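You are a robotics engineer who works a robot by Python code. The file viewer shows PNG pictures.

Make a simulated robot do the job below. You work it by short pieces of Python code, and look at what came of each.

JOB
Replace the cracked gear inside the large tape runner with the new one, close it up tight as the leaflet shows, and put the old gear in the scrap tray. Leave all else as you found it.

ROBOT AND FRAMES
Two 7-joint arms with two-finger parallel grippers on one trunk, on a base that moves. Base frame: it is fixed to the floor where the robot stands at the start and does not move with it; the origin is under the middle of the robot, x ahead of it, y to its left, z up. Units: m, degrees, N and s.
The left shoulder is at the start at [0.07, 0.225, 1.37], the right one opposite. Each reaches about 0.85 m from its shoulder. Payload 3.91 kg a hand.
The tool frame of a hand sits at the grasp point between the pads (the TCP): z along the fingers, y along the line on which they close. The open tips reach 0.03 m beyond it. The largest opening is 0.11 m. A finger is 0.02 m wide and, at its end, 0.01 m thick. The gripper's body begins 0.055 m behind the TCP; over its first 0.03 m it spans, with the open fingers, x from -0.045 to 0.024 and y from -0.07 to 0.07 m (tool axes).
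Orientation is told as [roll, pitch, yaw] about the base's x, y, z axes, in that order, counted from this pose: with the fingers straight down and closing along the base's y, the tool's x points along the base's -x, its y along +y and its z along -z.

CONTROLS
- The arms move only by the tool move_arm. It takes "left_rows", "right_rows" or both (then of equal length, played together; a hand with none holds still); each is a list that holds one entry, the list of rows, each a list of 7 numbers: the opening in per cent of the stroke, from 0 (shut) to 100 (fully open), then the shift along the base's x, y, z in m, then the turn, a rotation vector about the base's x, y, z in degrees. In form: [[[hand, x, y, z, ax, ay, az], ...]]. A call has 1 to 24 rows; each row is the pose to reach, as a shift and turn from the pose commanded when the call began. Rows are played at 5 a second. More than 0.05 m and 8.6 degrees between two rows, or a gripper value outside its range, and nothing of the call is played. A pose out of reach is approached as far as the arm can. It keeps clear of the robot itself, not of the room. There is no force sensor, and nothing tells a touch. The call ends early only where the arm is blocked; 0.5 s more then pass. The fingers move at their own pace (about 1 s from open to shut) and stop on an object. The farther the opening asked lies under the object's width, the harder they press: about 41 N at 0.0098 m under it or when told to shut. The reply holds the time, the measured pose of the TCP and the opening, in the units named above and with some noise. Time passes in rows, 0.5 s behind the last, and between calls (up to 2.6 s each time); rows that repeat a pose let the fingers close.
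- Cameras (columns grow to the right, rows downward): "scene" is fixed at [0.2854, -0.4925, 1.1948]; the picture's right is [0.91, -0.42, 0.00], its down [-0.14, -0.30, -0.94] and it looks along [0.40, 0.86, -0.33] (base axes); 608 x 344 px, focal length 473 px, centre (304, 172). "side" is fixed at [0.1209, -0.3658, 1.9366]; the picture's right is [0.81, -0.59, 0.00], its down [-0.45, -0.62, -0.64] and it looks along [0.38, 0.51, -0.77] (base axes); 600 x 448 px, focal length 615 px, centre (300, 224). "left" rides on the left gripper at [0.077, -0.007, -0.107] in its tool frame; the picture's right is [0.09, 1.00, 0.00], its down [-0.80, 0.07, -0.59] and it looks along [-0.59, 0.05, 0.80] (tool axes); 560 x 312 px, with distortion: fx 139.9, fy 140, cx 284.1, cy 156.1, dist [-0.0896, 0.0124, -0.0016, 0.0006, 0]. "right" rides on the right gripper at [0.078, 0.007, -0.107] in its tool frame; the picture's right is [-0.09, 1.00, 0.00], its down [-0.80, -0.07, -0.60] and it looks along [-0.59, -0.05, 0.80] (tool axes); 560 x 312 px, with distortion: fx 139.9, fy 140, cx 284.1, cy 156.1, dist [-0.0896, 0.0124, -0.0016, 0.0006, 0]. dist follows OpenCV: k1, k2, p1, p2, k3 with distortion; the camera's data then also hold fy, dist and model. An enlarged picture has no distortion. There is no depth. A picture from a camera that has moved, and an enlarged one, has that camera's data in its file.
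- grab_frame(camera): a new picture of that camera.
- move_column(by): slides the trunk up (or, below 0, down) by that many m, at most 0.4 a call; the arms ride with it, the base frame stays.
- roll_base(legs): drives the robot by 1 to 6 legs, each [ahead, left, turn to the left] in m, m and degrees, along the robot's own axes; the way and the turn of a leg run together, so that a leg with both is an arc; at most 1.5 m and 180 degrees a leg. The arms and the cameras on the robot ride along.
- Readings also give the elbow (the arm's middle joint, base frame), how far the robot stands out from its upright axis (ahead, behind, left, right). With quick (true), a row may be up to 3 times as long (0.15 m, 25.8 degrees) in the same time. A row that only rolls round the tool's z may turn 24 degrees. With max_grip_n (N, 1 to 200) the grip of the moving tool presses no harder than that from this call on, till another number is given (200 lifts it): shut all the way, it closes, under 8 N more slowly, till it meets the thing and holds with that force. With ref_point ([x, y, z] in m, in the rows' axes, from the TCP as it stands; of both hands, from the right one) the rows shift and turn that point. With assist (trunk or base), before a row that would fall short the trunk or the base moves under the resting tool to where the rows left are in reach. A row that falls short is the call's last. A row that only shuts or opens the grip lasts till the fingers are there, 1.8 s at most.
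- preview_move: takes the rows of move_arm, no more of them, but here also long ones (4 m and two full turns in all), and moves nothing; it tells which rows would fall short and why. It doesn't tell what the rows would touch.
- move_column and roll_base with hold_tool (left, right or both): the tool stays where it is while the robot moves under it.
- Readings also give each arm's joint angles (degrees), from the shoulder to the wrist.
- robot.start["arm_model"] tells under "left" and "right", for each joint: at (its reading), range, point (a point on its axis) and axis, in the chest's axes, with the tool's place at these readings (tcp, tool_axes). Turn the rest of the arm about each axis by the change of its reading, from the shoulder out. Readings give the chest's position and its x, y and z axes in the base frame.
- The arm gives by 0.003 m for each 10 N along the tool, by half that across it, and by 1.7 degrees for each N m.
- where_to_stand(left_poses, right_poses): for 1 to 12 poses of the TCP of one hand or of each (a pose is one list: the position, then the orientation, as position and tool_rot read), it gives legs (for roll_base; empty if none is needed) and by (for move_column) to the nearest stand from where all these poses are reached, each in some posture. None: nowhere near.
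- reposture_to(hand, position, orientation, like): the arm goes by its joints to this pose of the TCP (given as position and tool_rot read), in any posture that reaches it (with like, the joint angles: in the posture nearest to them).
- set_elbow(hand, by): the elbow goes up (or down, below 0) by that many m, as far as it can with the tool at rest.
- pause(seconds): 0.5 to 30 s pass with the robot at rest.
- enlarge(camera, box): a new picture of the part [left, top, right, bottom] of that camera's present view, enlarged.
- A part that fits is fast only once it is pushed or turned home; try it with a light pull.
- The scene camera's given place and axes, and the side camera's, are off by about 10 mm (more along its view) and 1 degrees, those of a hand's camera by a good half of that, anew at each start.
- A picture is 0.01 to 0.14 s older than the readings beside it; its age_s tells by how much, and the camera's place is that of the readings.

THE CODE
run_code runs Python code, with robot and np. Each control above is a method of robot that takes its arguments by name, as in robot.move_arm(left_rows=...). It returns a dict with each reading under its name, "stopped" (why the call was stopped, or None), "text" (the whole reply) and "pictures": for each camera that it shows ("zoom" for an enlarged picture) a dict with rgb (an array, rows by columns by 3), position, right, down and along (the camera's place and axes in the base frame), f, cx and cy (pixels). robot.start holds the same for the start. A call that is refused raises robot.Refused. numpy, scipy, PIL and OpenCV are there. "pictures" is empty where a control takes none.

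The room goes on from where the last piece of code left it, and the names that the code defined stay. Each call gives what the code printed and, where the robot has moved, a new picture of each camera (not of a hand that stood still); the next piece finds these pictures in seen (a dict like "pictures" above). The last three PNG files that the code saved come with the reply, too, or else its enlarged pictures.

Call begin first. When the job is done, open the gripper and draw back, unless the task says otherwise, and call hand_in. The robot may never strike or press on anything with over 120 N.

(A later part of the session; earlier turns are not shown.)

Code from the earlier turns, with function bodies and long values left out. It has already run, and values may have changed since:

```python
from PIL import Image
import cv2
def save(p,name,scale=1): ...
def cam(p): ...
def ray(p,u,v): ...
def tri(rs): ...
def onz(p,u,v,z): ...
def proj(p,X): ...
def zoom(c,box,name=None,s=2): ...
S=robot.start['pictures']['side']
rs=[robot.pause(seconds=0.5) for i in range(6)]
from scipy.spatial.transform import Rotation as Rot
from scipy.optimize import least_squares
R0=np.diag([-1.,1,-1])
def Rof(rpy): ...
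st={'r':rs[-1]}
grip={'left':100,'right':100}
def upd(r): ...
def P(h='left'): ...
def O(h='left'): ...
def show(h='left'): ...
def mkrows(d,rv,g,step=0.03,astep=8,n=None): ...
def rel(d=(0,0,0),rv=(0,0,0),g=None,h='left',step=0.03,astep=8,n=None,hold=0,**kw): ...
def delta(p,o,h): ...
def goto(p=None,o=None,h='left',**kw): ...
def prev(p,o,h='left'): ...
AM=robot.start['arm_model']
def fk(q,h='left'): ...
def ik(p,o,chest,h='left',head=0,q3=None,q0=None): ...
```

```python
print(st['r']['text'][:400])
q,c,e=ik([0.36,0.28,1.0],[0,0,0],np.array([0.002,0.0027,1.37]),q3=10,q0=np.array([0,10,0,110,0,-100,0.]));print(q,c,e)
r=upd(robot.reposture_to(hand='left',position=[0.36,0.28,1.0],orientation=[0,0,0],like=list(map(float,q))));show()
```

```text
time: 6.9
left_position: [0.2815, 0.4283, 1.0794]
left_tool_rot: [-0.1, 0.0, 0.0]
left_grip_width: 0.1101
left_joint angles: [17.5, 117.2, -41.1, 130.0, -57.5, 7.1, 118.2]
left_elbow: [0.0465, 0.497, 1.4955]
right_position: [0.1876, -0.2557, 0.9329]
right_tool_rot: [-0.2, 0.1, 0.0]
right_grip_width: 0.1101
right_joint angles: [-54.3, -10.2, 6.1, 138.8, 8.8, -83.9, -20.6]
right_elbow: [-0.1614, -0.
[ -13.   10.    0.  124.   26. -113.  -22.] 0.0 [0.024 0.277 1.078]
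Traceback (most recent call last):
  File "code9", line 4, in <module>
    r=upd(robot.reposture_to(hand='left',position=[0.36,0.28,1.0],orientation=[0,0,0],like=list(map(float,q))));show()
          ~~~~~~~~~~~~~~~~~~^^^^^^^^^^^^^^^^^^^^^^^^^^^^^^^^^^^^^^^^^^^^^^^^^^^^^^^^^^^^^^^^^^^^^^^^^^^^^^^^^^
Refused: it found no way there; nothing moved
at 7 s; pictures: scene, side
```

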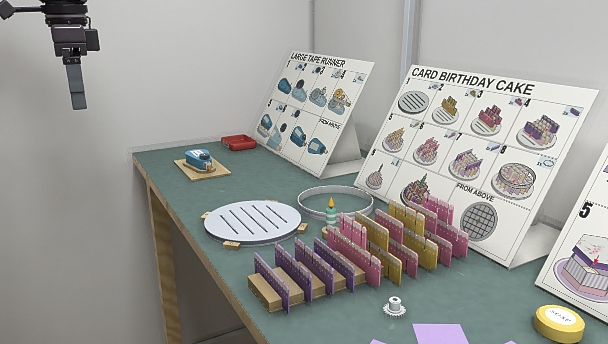

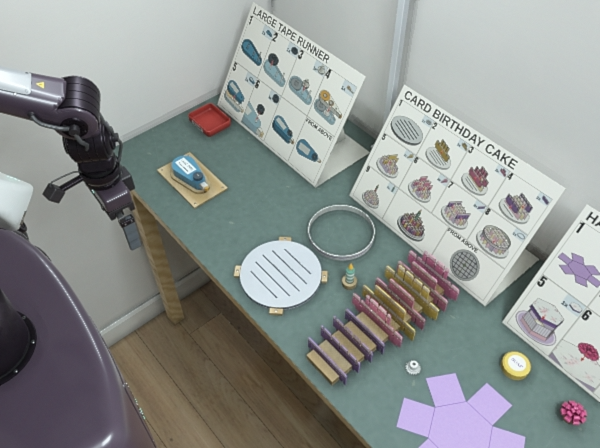

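```python
CH=np.array([0.002,0.0027,1.37])
qa=np.array(st['r']['left_joint angles'])
def path(qa,qb):
    X=np.array([fk(qa+(qb-qa)*t)[0]+CH for t in np.linspace(0,1,21)])
    a,b=X[0],X[-1];u=(b-a)/np.linalg.norm(b-a)
    tt=np.clip((X-a)@u,0,np.linalg.norm(b-a));dev=np.linalg.norm(X-a-np.outer(tt,u),axis=1).max()
    return round(dev,3),round(min(a[2],b[2])-X[:,2].min(),3),X.min(0).round(2),X.max(0).round(2)
for p in ([0.36,0.28,1.0],[0.3,0.35,0.92],[0.33,0.4,0.95],[0.40,0.4,0.98],[0.28,0.42,0.9],[0.25,0.35,0.85]):
  for yaw in (0,90):
    for q2 in (10,25):
        q,c,e=ik(p,[0,0,yaw],CH,q3=q2,q0=np.array([0,10,0,110,0,-100,0.]));print(p,yaw,q,c,path(qa,q))
```

```text
[0.36, 0.28, 1.0] 0 [ -13.   10.    0.  124.   26. -113.  -22.] 0.0 (np.float64(0.211), np.float64(0.0), array([0.28, 0.26, 1.  ]), array([0.53, 0.43, 1.12]))
[0.36, 0.28, 1.0] 0 [ -11.   22.  -10.  123.   50. -115.  -32.] 9.44 (np.float64(0.22), np.float64(0.0), array([0.28, 0.28, 1.  ]), array([0.53, 0.43, 1.13]))
[0.36, 0.28, 1.0] 90 [ -13.   10.    0.  124.   26. -113.   68.] 0.0 (np.float64(0.211), np.float64(0.0), array([0.28, 0.26, 1.  ]), array([0.53, 0.43, 1.12]))
[0.36, 0.28, 1.0] 90 [ -11.   22.  -10.  123.   50. -115.   58.] 9.42 (np.float64(0.22), np.float64(0.0), array([0.28, 0.28, 1.  ]), array([0.53, 0.43, 1.13]))
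[0.3, 0.35, 0.92] 0 [ -21.   10.    5.  115.   65. -102.  -66.] 0.0 (np.float64(0.309), np.float64(0.0), array([0.28, 0.28, 0.92]), array([0.56, 0.43, 1.15]))
[0.3, 0.35, 0.92] 0 [ -18.   22.   -4.  112.   84. -109.  -73.] 8.93 (np.float64(0.3), np.float64(0.0), array([0.28, 0.31, 0.92]), array([0.56, 0.45, 1.15]))
[0.3, 0.35, 0.92] 90 [ -21.   10.    5.  115.   65. -102.   24.] 0.0 (np.float64(0.309), np.float64(0.0), array([0.28, 0.28, 0.92]), array([0.56, 0.43, 1.15]))
[0.3, 0.35, 0.92] 90 [ -18.   22.   -4.  112.   84. -109.   18.] 8.92 (np.float64(0.3), np.float64(0.0), array([0.28, 0.31, 0.92]), array([0.56, 0.45, 1.15]))
[0.33, 0.4, 0.95] 0 [ -14.   10.   15.  113.   49. -108.  -61.] 0.0 (np.float64(0.324), np.float64(0.0), array([0.28, 0.3 , 0.95]), array([0.58, 0.46, 1.19]))
[0.33, 0.4, 0.95] 0 [ -13.   24.    3.  109.   78. -115.  -74.] 0.32 (np.float64(0.315), np.float64(0.0), array([0.28, 0.33, 0.95]), array([0.57, 0.48, 1.19]))
[0.33, 0.4, 0.95] 90 [ -14.   10.   15.  113.   49. -108.   29.] 0.0 (np.float64(0.324), np.float64(0.0), array([0.28, 0.3 , 0.95]), array([0.58, 0.46, 1.19]))
[0.33, 0.4, 0.95] 90 [ -13.   24.    3.  109.   78. -115.   16.] 0.32 (np.float64(0.315), np.float64(0.0), array([0.28, 0.33, 0.95]), array([0.57, 0.48, 1.19]))
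[0.4, 0.4, 0.98] 0 [  -1.   10.   17.  106.   30. -110.  -45.] 0.0 (np.float64(0.3), np.float64(0.0), array([0.28, 0.32, 0.98]), array([0.59, 0.47, 1.21]))
[0.4, 0.4, 0.98] 0 [  -1.   22.    4.  103.   60. -115.  -61.] 7.2 (np.float64(0.298), np.float64(0.0), array([0.28, 0.35, 0.98]), array([0.59, 0.49, 1.21]))
[0.4, 0.4, 0.98] 90 [  -2.   10.   17.  106.   30. -110.   45.] 0.0 (np.float64(0.304), np.float64(0.0), array([0.28, 0.32, 0.98]), array([0.59, 0.47, 1.21]))
[0.4, 0.4, 0.98] 90 [  -1.   22.    4.  103.   60. -115.   29.] 7.21 (np.float64(0.298), np.float64(0.0), array([0.28, 0.35, 0.98]), array([0.59, 0.49, 1.21]))
[0.28, 0.42, 0.9] 0 [ -16.   10.   16.  105.   82. -104.  -95.] 0.0 (np.float64(0.344), np.float64(0.0), array([0.28, 0.31, 0.9 ]), array([0.59, 0.52, 1.22]))
[0.28, 0.42, 0.9] 0 [ -17.   15.   11.  104.   84. -108.  -91.] 66.98 (np.float64(0.33), np.float64(0.0), array([0.28, 0.32, 0.9 ]), array([0.59, 0.52, 1.2 ]))
[0.28, 0.42, 0.9] 90 [ -16.   10.   16.  105.   82. -104.   -5.] 0.0 (np.float64(0.344), np.float64(0.0), array([0.28, 0.31, 0.9 ]), array([0.59, 0.52, 1.22]))
[0.28, 0.42, 0.9] 90 [ -17.   15.   11.  104.   84. -108.   -1.] 67.0 (np.float64(0.33), np.float64(0.0), array([0.28, 0.32, 0.9 ]), array([0.59, 0.52, 1.2 ]))
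[0.25, 0.35, 0.85] 0 [-19.  -1.  11. 105.  84. -92. -95.] 144.72 (np.float64(0.34), np.float64(0.0), array([0.25, 0.28, 0.86]), array([0.59, 0.47, 1.18]))
[0.25, 0.35, 0.85] 0 [-20.   5.   5. 105.  84. -96. -88.] 374.46 (np.float64(0.323), np.float64(0.0), array([0.26, 0.29, 0.86]), array([0.58, 0.46, 1.16]))
[0.25, 0.35, 0.85] 90 [-19.  -1.  11. 105.  84. -92.  -5.] 144.76 (np.float64(0.34), np.float64(0.0), array([0.25, 0.28, 0.86]), array([0.59, 0.47, 1.18]))
[0.25, 0.35, 0.85] 90 [-20.   5.   5. 105.  84. -96.   3.] 374.47 (np.float64(0.323), np.float64(0.0), array([0.26, 0.29, 0.86]), array([0.58, 0.46, 1.16]))
at 7 s; pictures: none, as the robot has not moved
```

```python
for p in ([0.47,0.25,1.0],[0.50,0.25,1.0],[0.45,0.22,1.0]):
    q,c,e=ik(p,[0,0,45],CH,q3=12,q0=np.array([0,10,0,110,0,-100,0.]));print(p,q,c,path(qa,q))
    try:
        r=upd(robot.reposture_to(hand='left',position=p,orientation=[0,0,45],like=list(map(float,q))));show();break
    except robot.Refused as ex: print(ex)
```

```text
[0.47, 0.25, 1.0] [  10.   12.  -11.  102.   36. -114.   21.] 0.0 (np.float64(0.213), np.float64(0.0), array([0.28, 0.25, 1.  ]), array([0.59, 0.43, 1.15]))
it found no way there; nothing moved
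[0.5, 0.25, 1.0] [  16.   12.  -14.   95.   41. -113.   16.] 0.0 (np.float64(0.224), np.float64(0.0), array([0.28, 0.25, 1.  ]), array([0.61, 0.43, 1.16]))
it found no way there; nothing moved
[0.45, 0.22, 1.0] [   7.   12.  -15.  107.   34. -114.   27.] 0.0 (np.float64(0.196), np.float64(0.0), array([0.28, 0.22, 1.  ]), array([0.57, 0.43, 1.13]))
t=11.5 left p=[0.4507, 0.2196, 0.9988] o=[-0.1, -0.1, 44.9] w=0.1101 q=[6.2, 11.7, -14.4, 107.6, 32.9, -114.1, 27.7] el=[0.1224, 0.2809, 1.0786] out=[0.508, 0.265, 0.344, 0.327] ch=[0.0025, 0.0002, 1.3689] stop=None
at 12 s; pictures: scene, left, side
```

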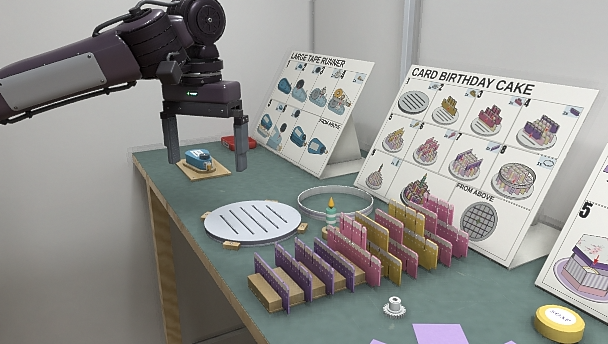

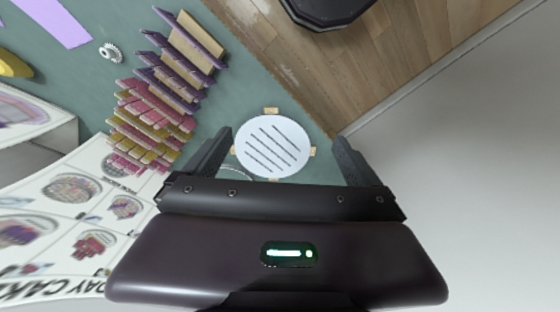

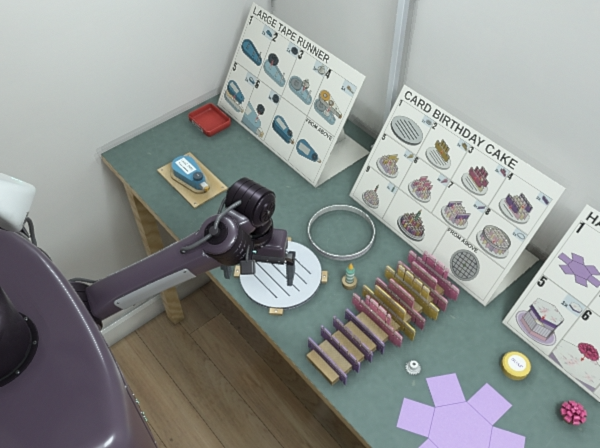

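```python
r=upd(robot.roll_base(legs=[[0.11,-0.06,0],[0,0,-25]]));show();print(r['robot x, y, heading'])
```

```text
t=14.3 left p=[0.6086, -0.0416, 1.0003] o=[0.0, 0.0, 21.1] w=0.1101 q=[6.3, 11.8, -14.4, 107.6, 32.9, -114.4, 27.8] el=[0.3353, 0.1462, 1.0803] out=[0.507, 0.265, 0.344, 0.327] ch=[0.1087, -0.0601, 1.37] stop=None
[0.1095, -0.0555, -24.2]
at 14 s; pictures: scene, right, left, side
```

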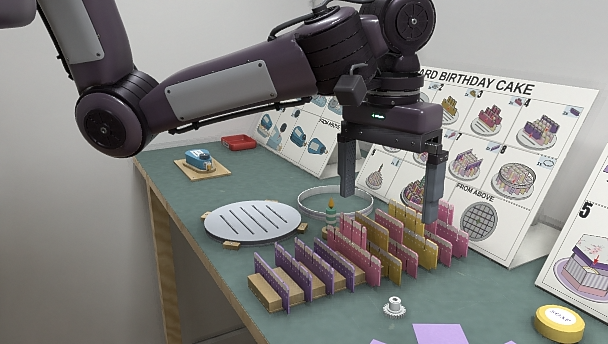

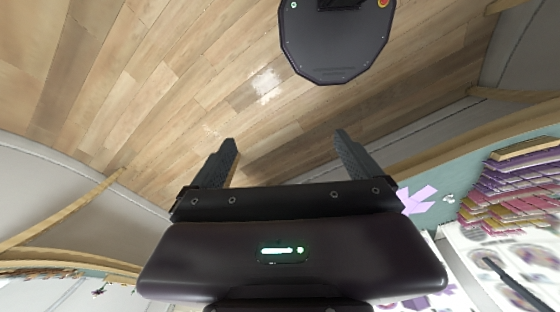

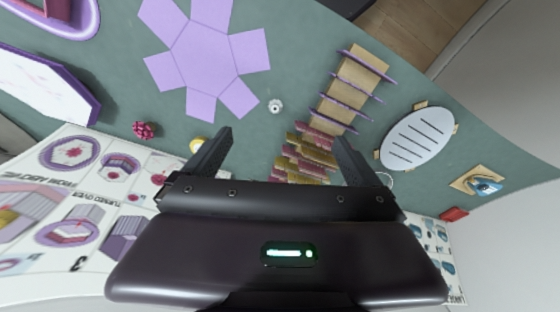

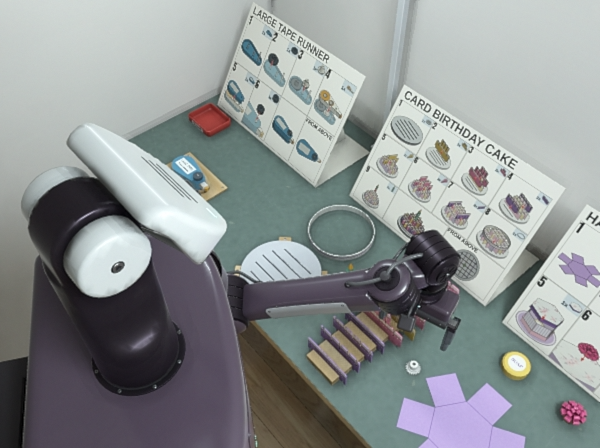

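```python
def rawpx(p,X):
    X=np.array(X)-p['position'];z=X@p['along'];x=X@p['right']/z;y=X@p['down']/z
    if 'dist' in p:
        k1,k2,p1,p2,k3=p['dist'];r2=x*x+y*y;f=1+k1*r2+k2*r2*r2
        x,y=x*f+2*p1*x*y+p2*(r2+2*x*x),y*f+p1*(r2+2*y*y)+2*p2*x*y
    return np.array([p['cx']+p['f']*x,p['cy']+p['f']*y])
def look(X,k=6,name=None,s=2,c='left'):
    p=robot.grab_frame(camera=c)['pictures'][c];H,W=p['rgb'].shape[:2]
    u,v=rawpx(p,X);w,h=W/k/2,H/k/2
    u=np.clip(u,w,W-w);v=np.clip(v,h,H-h)
    z=zoom(c,[round(u-w),round(v-h),round(u+w),round(v+h)],name,s)
    z=dict(z);z['cam']=c;z['raw']=cam(p)
    if c in('left','right'): z['tp']=P(c);z['to']=O(c);z['w']=st['r'][c+'_grip_width'];z['q']=st['r'][c+'_joint angles']
    return z
def sheet(ims,name,cols=2,s=1):
    ims=[i['rgb'] if isinstance(i,dict) else i for i in ims]
    H=max(i.shape[0] for i in ims);W=max(i.shape[1] for i in ims);rows=(len(ims)+cols-1)//cols
    A=np.zeros((rows*H,cols*W,3),np.uint8)
    for n,i in enumerate(ims): A[n//cols*H:n//cols*H+i.shape[0],n%cols*W:n%cols*W+i.shape[1]]=i
    save({'rgb':A},name,s)
G=np.array([0.636,-0.042,0.82])
GV=[]
for p,o in (([0.63,-0.05,0.93],[0,0,20]),([0.63,-0.05,0.90],[0,0,90]),([0.63,-0.05,0.90],[0,0,10]),([0.63,-0.05,0.90],[0,0,-70])):
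    goto(p,o,g=35,hold=2);show();GV.append(look(G))
print({k:v for k,v in GV[0].items() if k!='rgb'})
sheet(GV,'a.png')
```

```text
t=15.4 left p=[0.6284, -0.0487, 0.9297] o=[0.1, 0.3, 20.2] w=0.0389 q=[6.6, 5.2, -11.0, 94.7, 32.4, -102.3, 22.5] el=[0.3221, 0.1146, 1.0763] out=[0.529, 0.265, 0.306, 0.327] ch=[0.1091, -0.0606, 1.37] stop=None
t=17.8 left p=[0.6314, -0.0506, 0.9002] o=[0.1, -0.1, 89.7] w=0.0389 q=[11.0, 4.7, -16.5, 84.9, 60.9, -98.5, 68.3] el=[0.3393, 0.1038, 1.0781] out=[0.536, 0.265, 0.305, 0.327] ch=[0.109, -0.0605, 1.37] stop=None
t=20.3 left p=[0.6315, -0.051, 0.8995] o=[-0.2, -0.2, 10.0] w=0.0389 q=[5.2, 2.0, -7.3, 90.9, 24.7, -96.0, 16.3] el=[0.3093, 0.1057, 1.0738] out=[0.525, 0.265, 0.285, 0.327] ch=[0.109, -0.0606, 1.37] stop=None
t=23.3 left p=[0.6299, -0.0494, 0.9008] o=[0.1, -0.1, -37.1] w=0.0389 q=[9.8, -4.8, 14.5, 86.1, -58.2, -98.2, 31.0] el=[0.3203, 0.0694, 1.0805] out=[0.525, 0.265, 0.327, 0.327] ch=[0.1092, -0.0606, 1.3702] stop=None
{'position': array([ 0.5594, -0.0811,  1.037 ]), 'right': array([-0.4264,  0.9045,  0.0029]), 'down': array([0.7311, 0.3428, 0.5898]), 'along': array([ 0.5326,  0.2536, -0.8075]), 'f': 814.3, 'cx': 271.7, 'cy': 370.8, 'age_s': 0.09, 'cam': 'left', 'raw': {'position': array([ 0.5594, -0.0811,  1.037 ]), 'right': array([-0.4264,  0.9045,  0.0029]), 'down': array([0.7311, 0.3428, 0.5898]), 'along': array([ 0.5326,  0.2536, -0.8075]), 'f': 139.9, 'cx': 284.1, 'cy': 156.1, 'fy': 140.0, 'dist': array([-0.0896,  0.0124, -0.0016,  0.0006,  0.    ]), 'model': 'radial', 'age_s': 0.09}, 'tp': array([ 0.6284, -0.0487,  0.9297]), 'to': array([ 0.1,  0.3, 20.2]), 'w': 0.0389, 'q': [6.6, 5.2, -11.0, 94.7, 32.4, -102.3, 22.5]}
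at 23 s; pictures: scene, left, side, a.png
```

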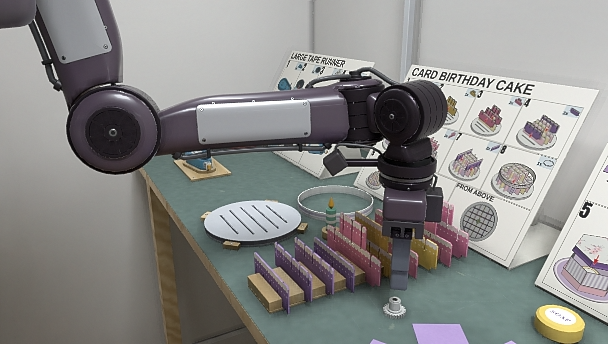

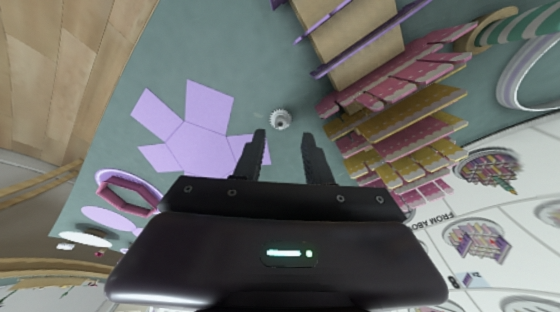

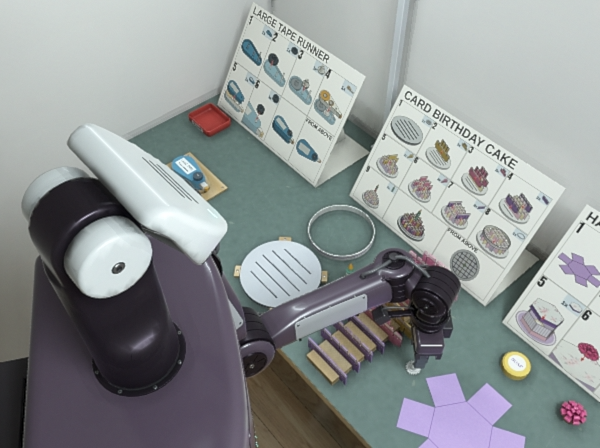

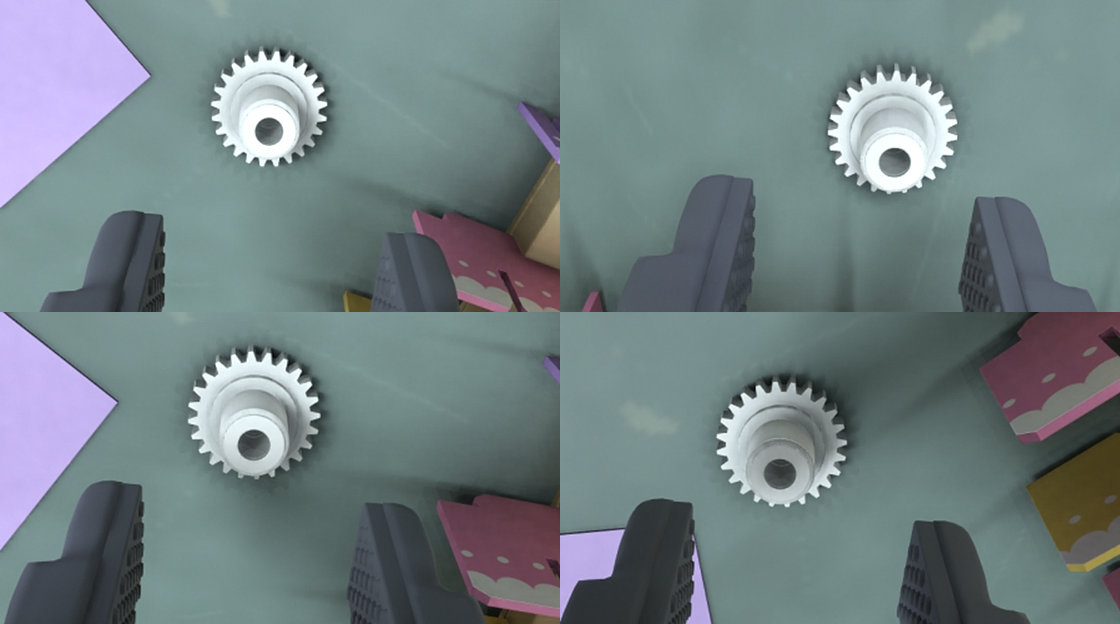

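```python
print(st['r']['text'][-400:])
for p,o in (([0.63,-0.05,0.92],[0,0,60]),([0.63,-0.05,0.905],[0,0,130]),([0.63,-0.05,0.905],[0,0,178]),([0.63,-0.085,0.92],[15,0,90]),([0.61,-0.05,0.92],[0,-20,90]),([0.60,-0.05,0.92],[0,-20,0])):
    goto(p,o,hold=2);show();GV.append(look(G))
sheet(GV[4:],'a.png')
```

```text
6.6, 139.1, 8.6, -83.5, -21.9]
right_elbow: [-0.1036, -0.1485, 1.1827]
left joints allow a turn about the tool's z of: [0.0, -240.0]
trunk travel left (down, up): [-0.865, 0.075]
robot x, y, heading: [0.1095, -0.0555, -24.2]
stands out: [0.525, 0.265, 0.327, 0.327]
chest position: [0.1092, -0.0606, 1.3702]
chest axes: [[0.9149, -0.4037, -0.0018], [0.4037, 0.9149, -0.0001], [0.0017, -0.0006, 1.0]]
t=26.3 left p=[0.6284, -0.0501, 0.9194] o=[-0.2, 0.2, 60.0] w=0.0389 q=[4.5, -2.4, 4.3, 94.9, -15.9, -99.2, 95.4] el=[0.2991, 0.0918, 1.072] out=[0.53, 0.265, 0.282, 0.327] ch=[0.1088, -0.0605, 1.37] stop=None
t=29.0 left p=[0.6302, -0.0501, 0.9059] o=[0.1, -0.2, 129.9] w=0.0389 q=[5.1, 1.8, -5.7, 92.0, 18.1, -97.4, 141.3] el=[0.307, 0.1069, 1.0724] out=[0.573, 0.265, 0.284, 0.327] ch=[0.109, -0.0606, 1.37] stop=None
t=30.8 left p=[0.6311, -0.0497, 0.9043] o=[0.1, 0.1, 178.1] w=0.0389 q=[9.3, 4.8, -14.9, 87.7, 53.5, -98.6, 162.8] el=[0.3323, 0.1072, 1.0798] out=[0.57, 0.265, 0.305, 0.327] ch=[0.109, -0.0605, 1.3699] stop=None
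t=33.7 left p=[0.6294, -0.0858, 0.9198] o=[14.7, -0.3, 89.7] w=0.0389 q=[16.0, -2.5, -3.4, 79.8, 15.5, -109.8, 102.5] el=[0.3514, 0.0631, 1.0904] out=[0.583, 0.265, 0.282, 0.328] ch=[0.1104, -0.0611, 1.3702] stop=None
t=35.2 left p=[0.6105, -0.0507, 0.92] o=[0.3, -19.8, 90.1] w=0.0389 q=[12.5, 14.9, -28.3, 89.7, 17.0, -110.0, 120.7] el=[0.362, 0.1467, 1.0861] out=[0.531, 0.265, 0.366, 0.328] ch=[0.1104, -0.0611, 1.3702] stop=None
t=38.0 left p=[0.5995, -0.048, 0.9205] o=[0.0, -19.8, -0.3] w=0.0389 q=[-7.4, 18.5, -14.1, 109.1, -18.3, -81.6, 61.1] el=[0.2843, 0.208, 1.0836] out=[0.474, 0.265, 0.383, 0.327] ch=[0.1094, -0.0616, 1.37] stop=None
at 38 s; pictures: scene, left, side, a.png
```

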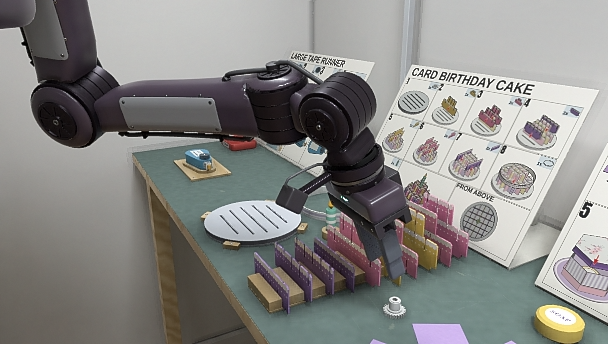

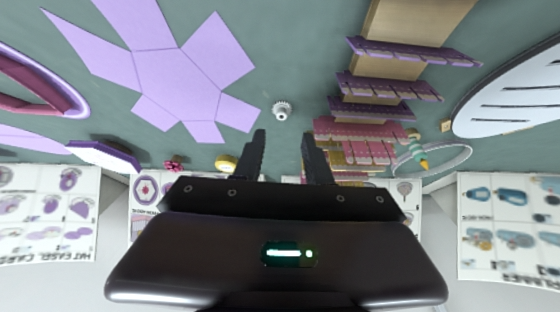

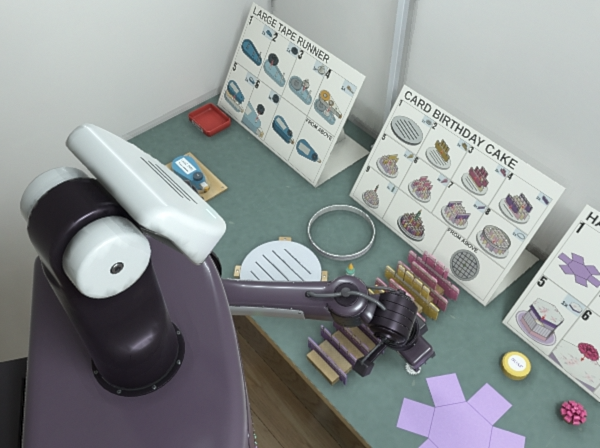

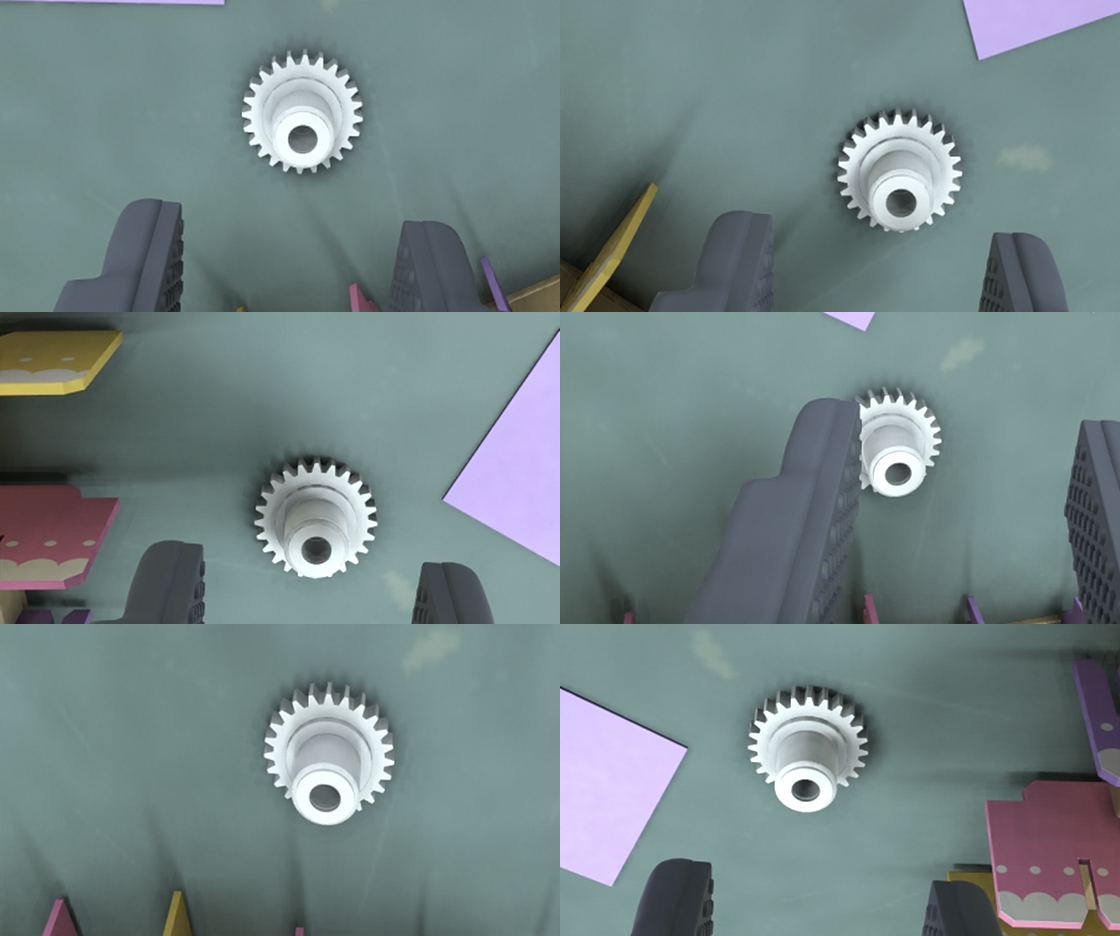

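```python
def blob(p,u,v,r=22,dark=True):
    g=p['rgb'].astype(np.float32).mean(2);u,v=int(u),int(v)
    g4=cv2.resize(g[v-r:v+r+1,u-r:u+r+1],None,fx=4,fy=4,interpolation=cv2.INTER_CUBIC)
    c=g4[4*r-16:4*r+20,4*r-16:4*r+20].mean();hi=np.percentile(g4,85);th=c+(hi-c)*0.6
    n,l=cv2.connectedComponents((g4<th).astype(np.uint8));m=(l==l[4*r+2,4*r+2]).astype(np.uint8)
    cs,_=cv2.findContours(m,cv2.RETR_EXTERNAL,cv2.CHAIN_APPROX_NONE);e=cv2.fitEllipse(max(cs,key=len))
    return (e[0][0]+0.5)/4+u-r,(e[0][1]+0.5)/4+v-r,e[1][0]/4,e[1][1]/4
hc=[(269,131),(334,162),(254,132),(219,162),(302,139),(341,203),(316,238),(338,162),(325,173),(245,166)]
OBS=[]
for p,(u,v) in zip(GV,hc):
    b=blob(p,u,v);print(np.round(b,1));OBS.append((p,'gear',b[0],b[1]))
for i,u,v in ((0,150.5,76),(2,118,90.5),(5,419.5,59.5),(6,443,186.5),(7,306,19.5),(9,128.5,123.5),(4,224,4.5)): OBS.append((GV[i],'paper',u,v))
def corr(p,c):
    Rt=Rof(p['to']);dR=Rt@Rot.from_rotvec(c[3:6],degrees=True).as_matrix()@Rt.T
    q=dict(p);q['position']=p['position']+Rt@c[:3]/1000
    A=np.array([p['right'],p['down'],p['along']]).T;U,_,Vt=np.linalg.svd(A);A=dR@U@Vt
    q['right'],q['down'],q['along']=A.T
    return q
def calib(OBS,init):
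    names=list(init)
    def f(x):
        c=x[:6];X={n:x[6+3*i:9+3*i]/1000 for i,n in enumerate(names)}
        return np.r_[np.concatenate([proj(corr(p,c),X[n])-[u,v] for p,n,u,v in OBS]),c[:3]/5,c[3:]/0.6]
    s=least_squares(f,np.r_[np.zeros(6),np.concatenate([np.array(init[n])*1000 for n in names])])
    sd=np.sqrt(np.diag(np.linalg.inv(s.jac.T@s.jac)))
    print('cal',s.x[:6].round(2),'sd',sd[:6].round(2));print('res',s.fun[:-6].reshape(-1,2).round(1).tolist())
    X={n:s.x[6+3*i:9+3*i]/1000 for i,n in enumerate(names)};print({k:v.round(4) for k,v in X.items()},sd[6:].round(2))
    return s.x[:6],X
CAL,X=calib(OBS,{'gear':G,'paper':[0.643,-0.073,0.8]})
```

```text
[269.  131.5  27.6  27.9]
[334.8 162.5  29.5  32. ]
[253.8 133.2  31.2  32.6]
[220.  161.8  30.8  32.8]
[302.8 139.4  28.6  29.6]
[341.3 203.3  28.6  30.5]
[316.5 238.2  28.3  30. ]
[338.3 162.1  22.4  26.7]
[325.1 174.1  27.5  31.9]
[245.7 166.5  22.3  28.2]
cal [-5.88  2.45  0.09  0.17  1.72  1.13] sd [0.93 0.79 0.82 0.21 0.27 0.27]
res [[-1.0, 0.1], [-2.1, -0.9], [3.0, 1.1], [-2.1, 5.1], [4.3, -2.9], [-0.5, -3.2], [-3.3, 0.4], [0.3, 0.3], [1.2, 1.4], [0.5, -1.7], [-0.7, 1.5], [1.7, 2.3], [-0.9, -3.2], [-2.7, 2.3], [-1.0, -0.7], [-1.8, 1.0], [4.8, -3.0]]
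{'gear': array([ 0.6239, -0.0505,  0.8364]), 'paper': array([ 0.6294, -0.0822,  0.8164])} [0.09 0.09 0.67 0.17 0.22 0.8 ]
at 38 s; pictures: none, as the robot has not moved
```

```python
from PIL import ImageDraw
def draw(p,lines,name=None,s=2,pts=()):
    im=Image.fromarray(p['rgb'].astype(np.uint8));im=im.resize((int(im.width*s),int(im.height*s)),Image.LANCZOS);d=ImageDraw.Draw(im)
    for L in lines:
        uv=[tuple(proj(p,x)*s) for x in L];d.line(uv,fill=(255,0,0),width=1)
    for x in pts:
        u,v=proj(p,x)*s;d.line([(u-5,v),(u+5,v)],fill=(255,255,0));d.line([(u,v-5),(u,v+5)],fill=(255,255,0))
    if name: im.save(name)
    return np.array(im)
def fingers(tp,to,w):
    Rt=Rof(to);return [[tp+Rt@np.array(x) for x in ([.01,s*w/2,0],[.01,s*w/2,.03],[-.01,s*w/2,.03],[-.01,s*w/2,0])] for s in (-1,1)]
goto([0.624,-0.0505,0.90],[0,0,90],hold=3);show()
T=P()+Rof(O())@[0,0,0.025]
a=look(T);b=look(T,c='scene');
draw(corr(a,CAL),fingers(P(),O(),a['w']),'a.png');draw(b,fingers(P(),O(),a['w']),'b.png')
```

```text
t=41.1 left p=[0.6243, -0.0513, 0.8993] o=[0.1, 0.0, 90.2] w=0.0389 q=[4.1, 1.7, -6.4, 92.2, 19.4, -96.4, 101.0] el=[0.3042, 0.1063, 1.0728] out=[0.53, 0.265, 0.284, 0.327] ch=[0.1098, -0.0621, 1.37] stop=None
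at 41 s; pictures: scene, left, side, a.png, b.png
```

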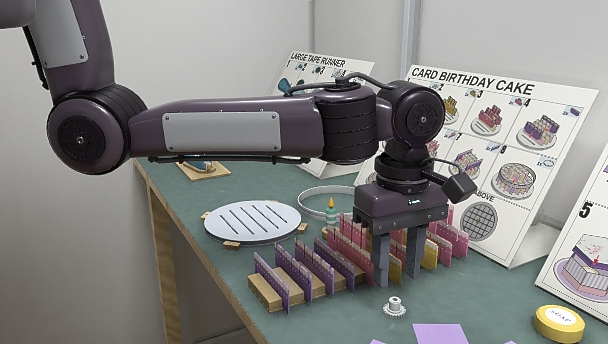

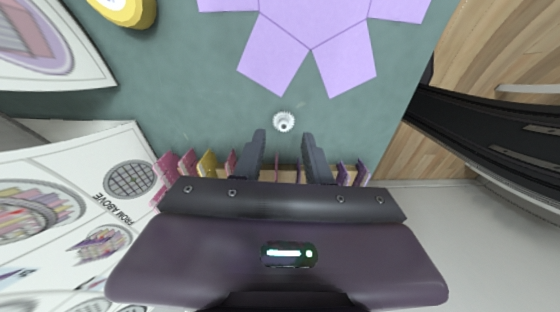

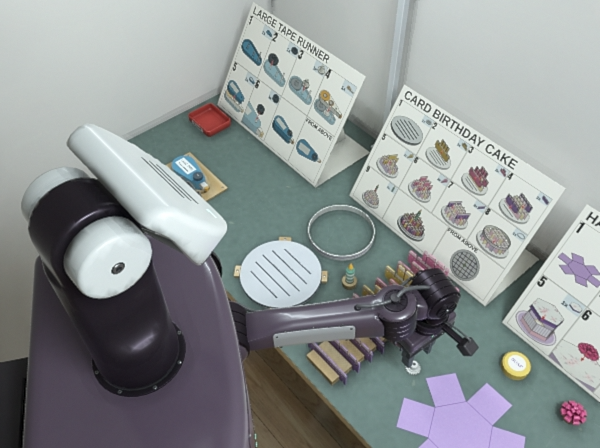

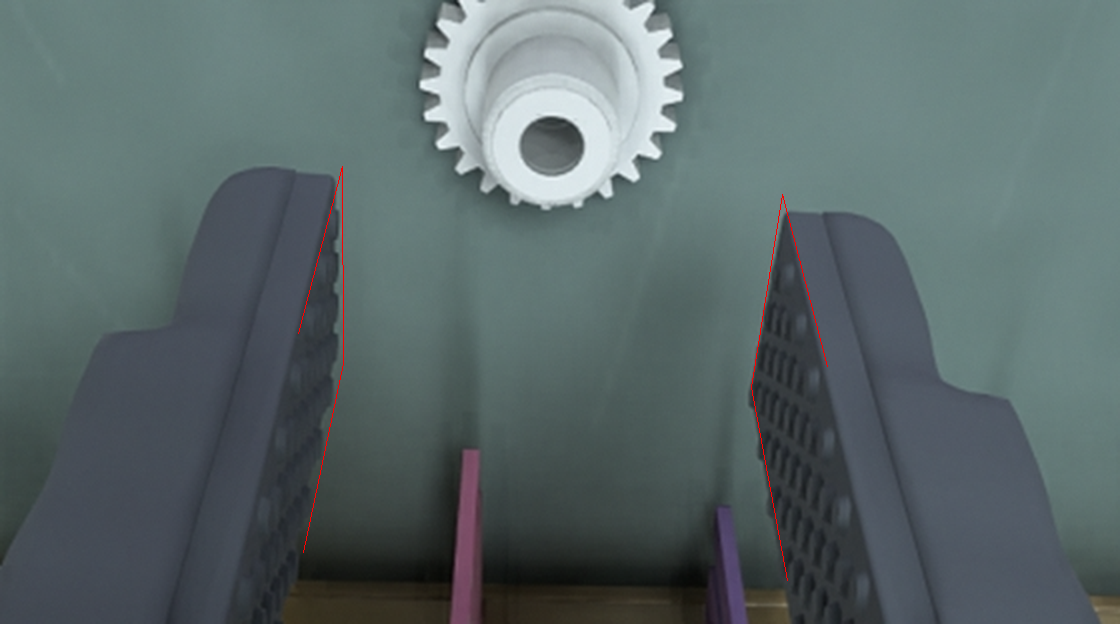

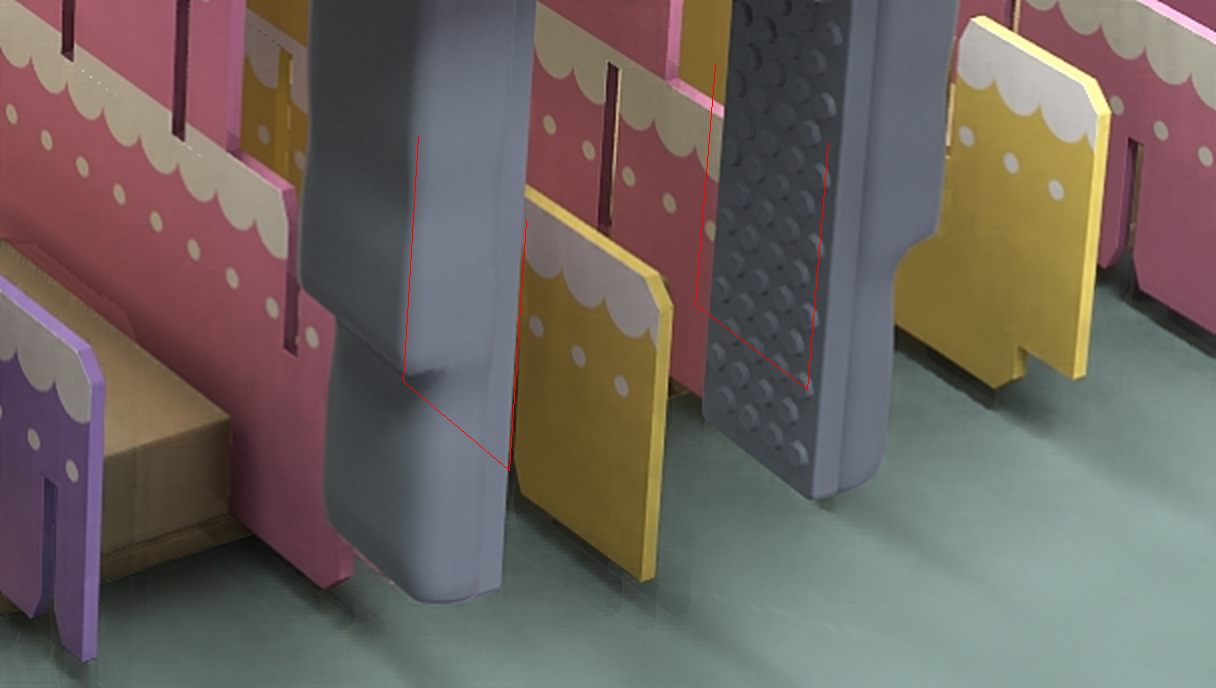

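```python
b_=blob(a,276,73);print(b_,onz(corr(a,CAL),b_[0],b_[1],0.8364))
goto([0.624,-0.0505,0.875],[0,0,90],g=30,hold=2,step=0.01);show()
a=look(X['gear']);ac=corr(a,CAL);u,v=proj(ac,X['gear']);b_=blob(a,u,v,r=30);gp=onz(ac,b_[0],b_[1],0.8364);print(gp)
goto([gp[0],gp[1],0.857],[0,0,90],hold=2,step=0.005);show()
a=look(X['gear'],name='a.png');b=look(X['gear']-[0,0,0.015],c='scene',name='b.png')
```

```text
(275.9917106628418, 73.02817726135254, 30.118698120117188, 32.68964385986328) [ 0.62460458 -0.05061129  0.8364    ]
t=42.2 left p=[0.6259, -0.0508, 0.8743] o=[-0.1, -0.1, 90.2] w=0.0327 q=[4.0, 0.6, -5.5, 88.3, 19.3, -92.4, 100.2] el=[0.3031, 0.1024, 1.073] out=[0.531, 0.265, 0.281, 0.327] ch=[0.1098, -0.0603, 1.3701] stop=None
[ 0.62337022 -0.04951736  0.8364    ]
t=43.5 left p=[0.6218, -0.0501, 0.8575] o=[-0.1, -0.1, 90.2] w=0.0327 q=[3.4, -0.2, -4.8, 86.2, 19.1, -89.5, 99.7] el=[0.2964, 0.0979, 1.072] out=[0.527, 0.265, 0.28, 0.327] ch=[0.1097, -0.0603, 1.3701] stop=None
at 44 s; pictures: scene, left, side, a.png, b.png
```

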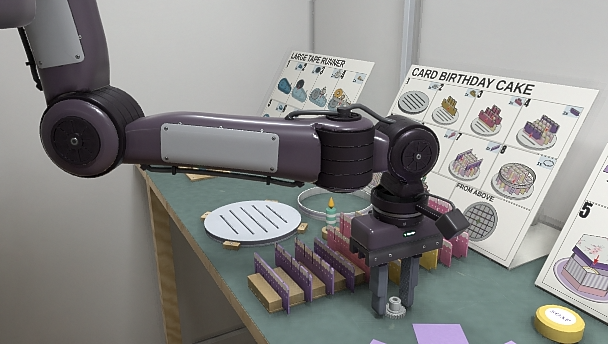

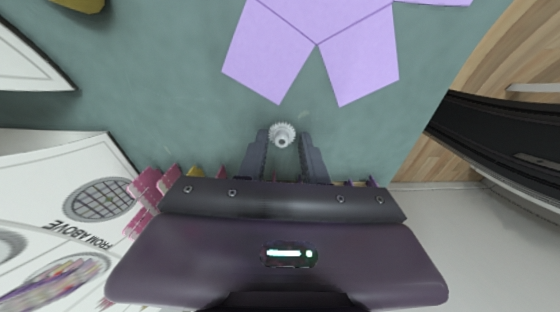

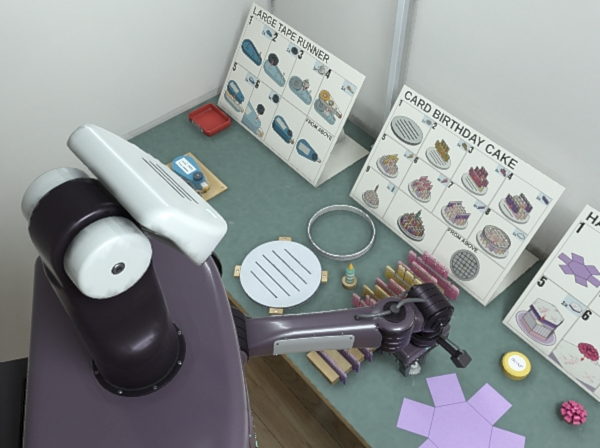

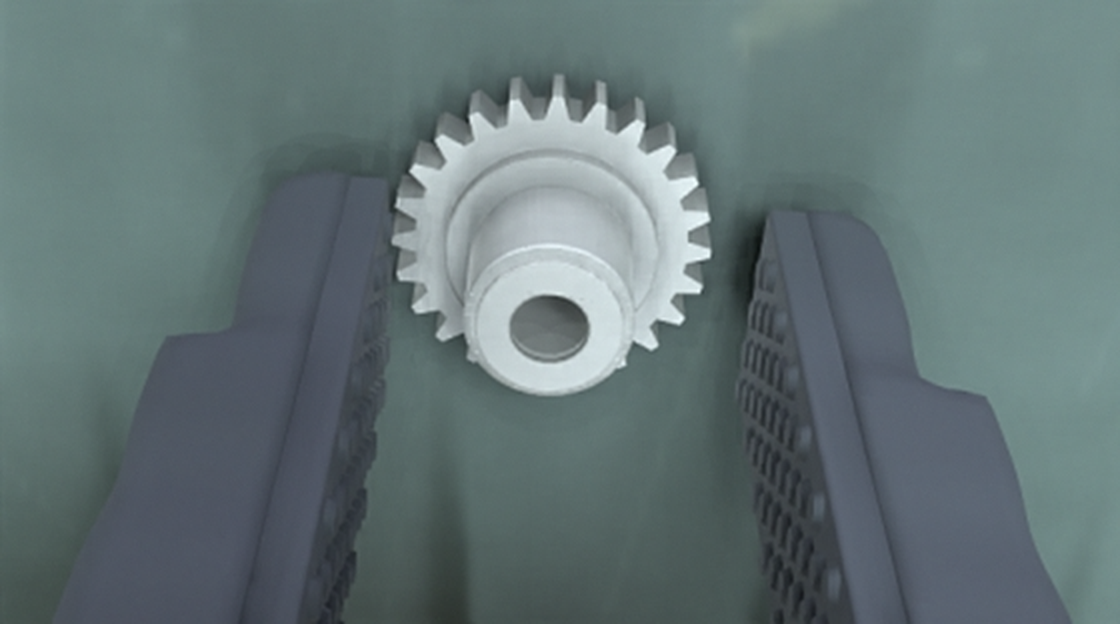

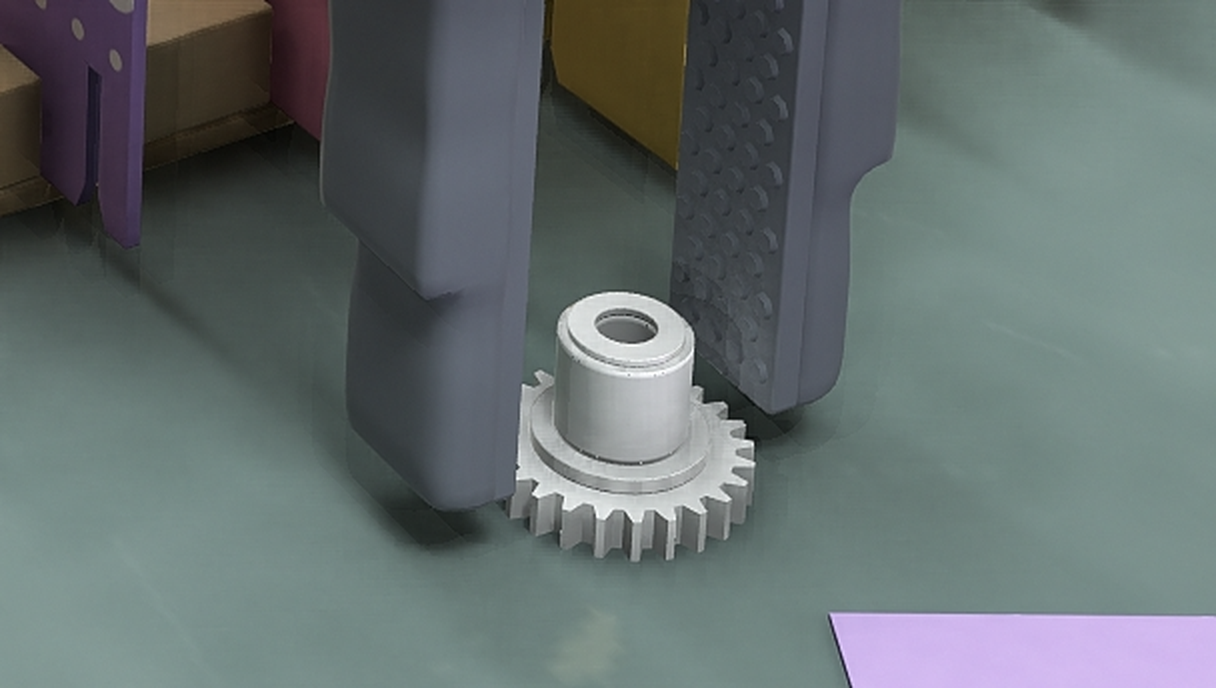

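```python
b_=blob(a,275,164,r=32);gp=onz(corr(a,CAL),b_[0],b_[1],0.8364);print(b_,gp,gp-P())
d=gp-P();rel([d[0],d[1],-0.0005],hold=2);show()
a=look(X['gear']);u,v=proj(corr(a,CAL),gp);b_=blob(a,u,v,r=32);gp=onz(corr(a,CAL),b_[0],b_[1],0.8364);print(b_,gp,gp-P())
rel(g=0,max_grip_n=12,hold=3);show()
a=look(X['gear'],name='a.png');b=look(X['gear']-[0,0,0.015],c='scene',name='b.png')
u,v=proj(corr(a,CAL),gp);b_=blob(a,u,v,r=32);gp=onz(corr(a,CAL),b_[0],b_[1],0.8364);print(b_,gp,gp-P())
```

```text
(274.69128608703613, 164.33365631103516, 34.421722412109375, 40.68650817871094) [ 0.62412191 -0.04837322  0.8364    ] [ 0.00232191  0.00172678 -0.0211    ]
t=44.2 left p=[0.6242, -0.0497, 0.858] o=[-0.1, -0.1, 90.2] w=0.0327 q=[3.6, -0.3, -4.4, 85.9, 19.0, -89.4, 99.4] el=[0.2996, 0.0977, 1.0725] out=[0.528, 0.265, 0.28, 0.327] ch=[0.1097, -0.0602, 1.3701] stop=None
(281.0089340209961, 153.47167587280273, 35.018985748291016, 41.098567962646484) [ 0.62324396 -0.05010402  0.8364    ] [-0.00095604 -0.00040402 -0.0216    ]
t=46.6 left p=[0.6239, -0.0493, 0.8583] o=[-0.3, -0.2, 90.1] w=0.014 q=[3.4, -0.3, -4.3, 86.1, 19.0, -89.2, 99.2] el=[0.2952, 0.1001, 1.0726] out=[0.528, 0.265, 0.28, 0.327] ch=[0.1097, -0.0603, 1.3701] stop=None
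(281.4382858276367, 164.22027206420898, 34.615631103515625, 40.799644470214844) [ 0.62303468 -0.04783217  0.8364    ] [-0.00086532  0.00146783 -0.0219    ]
at 47 s; pictures: scene, left, side, a.png, b.png
```

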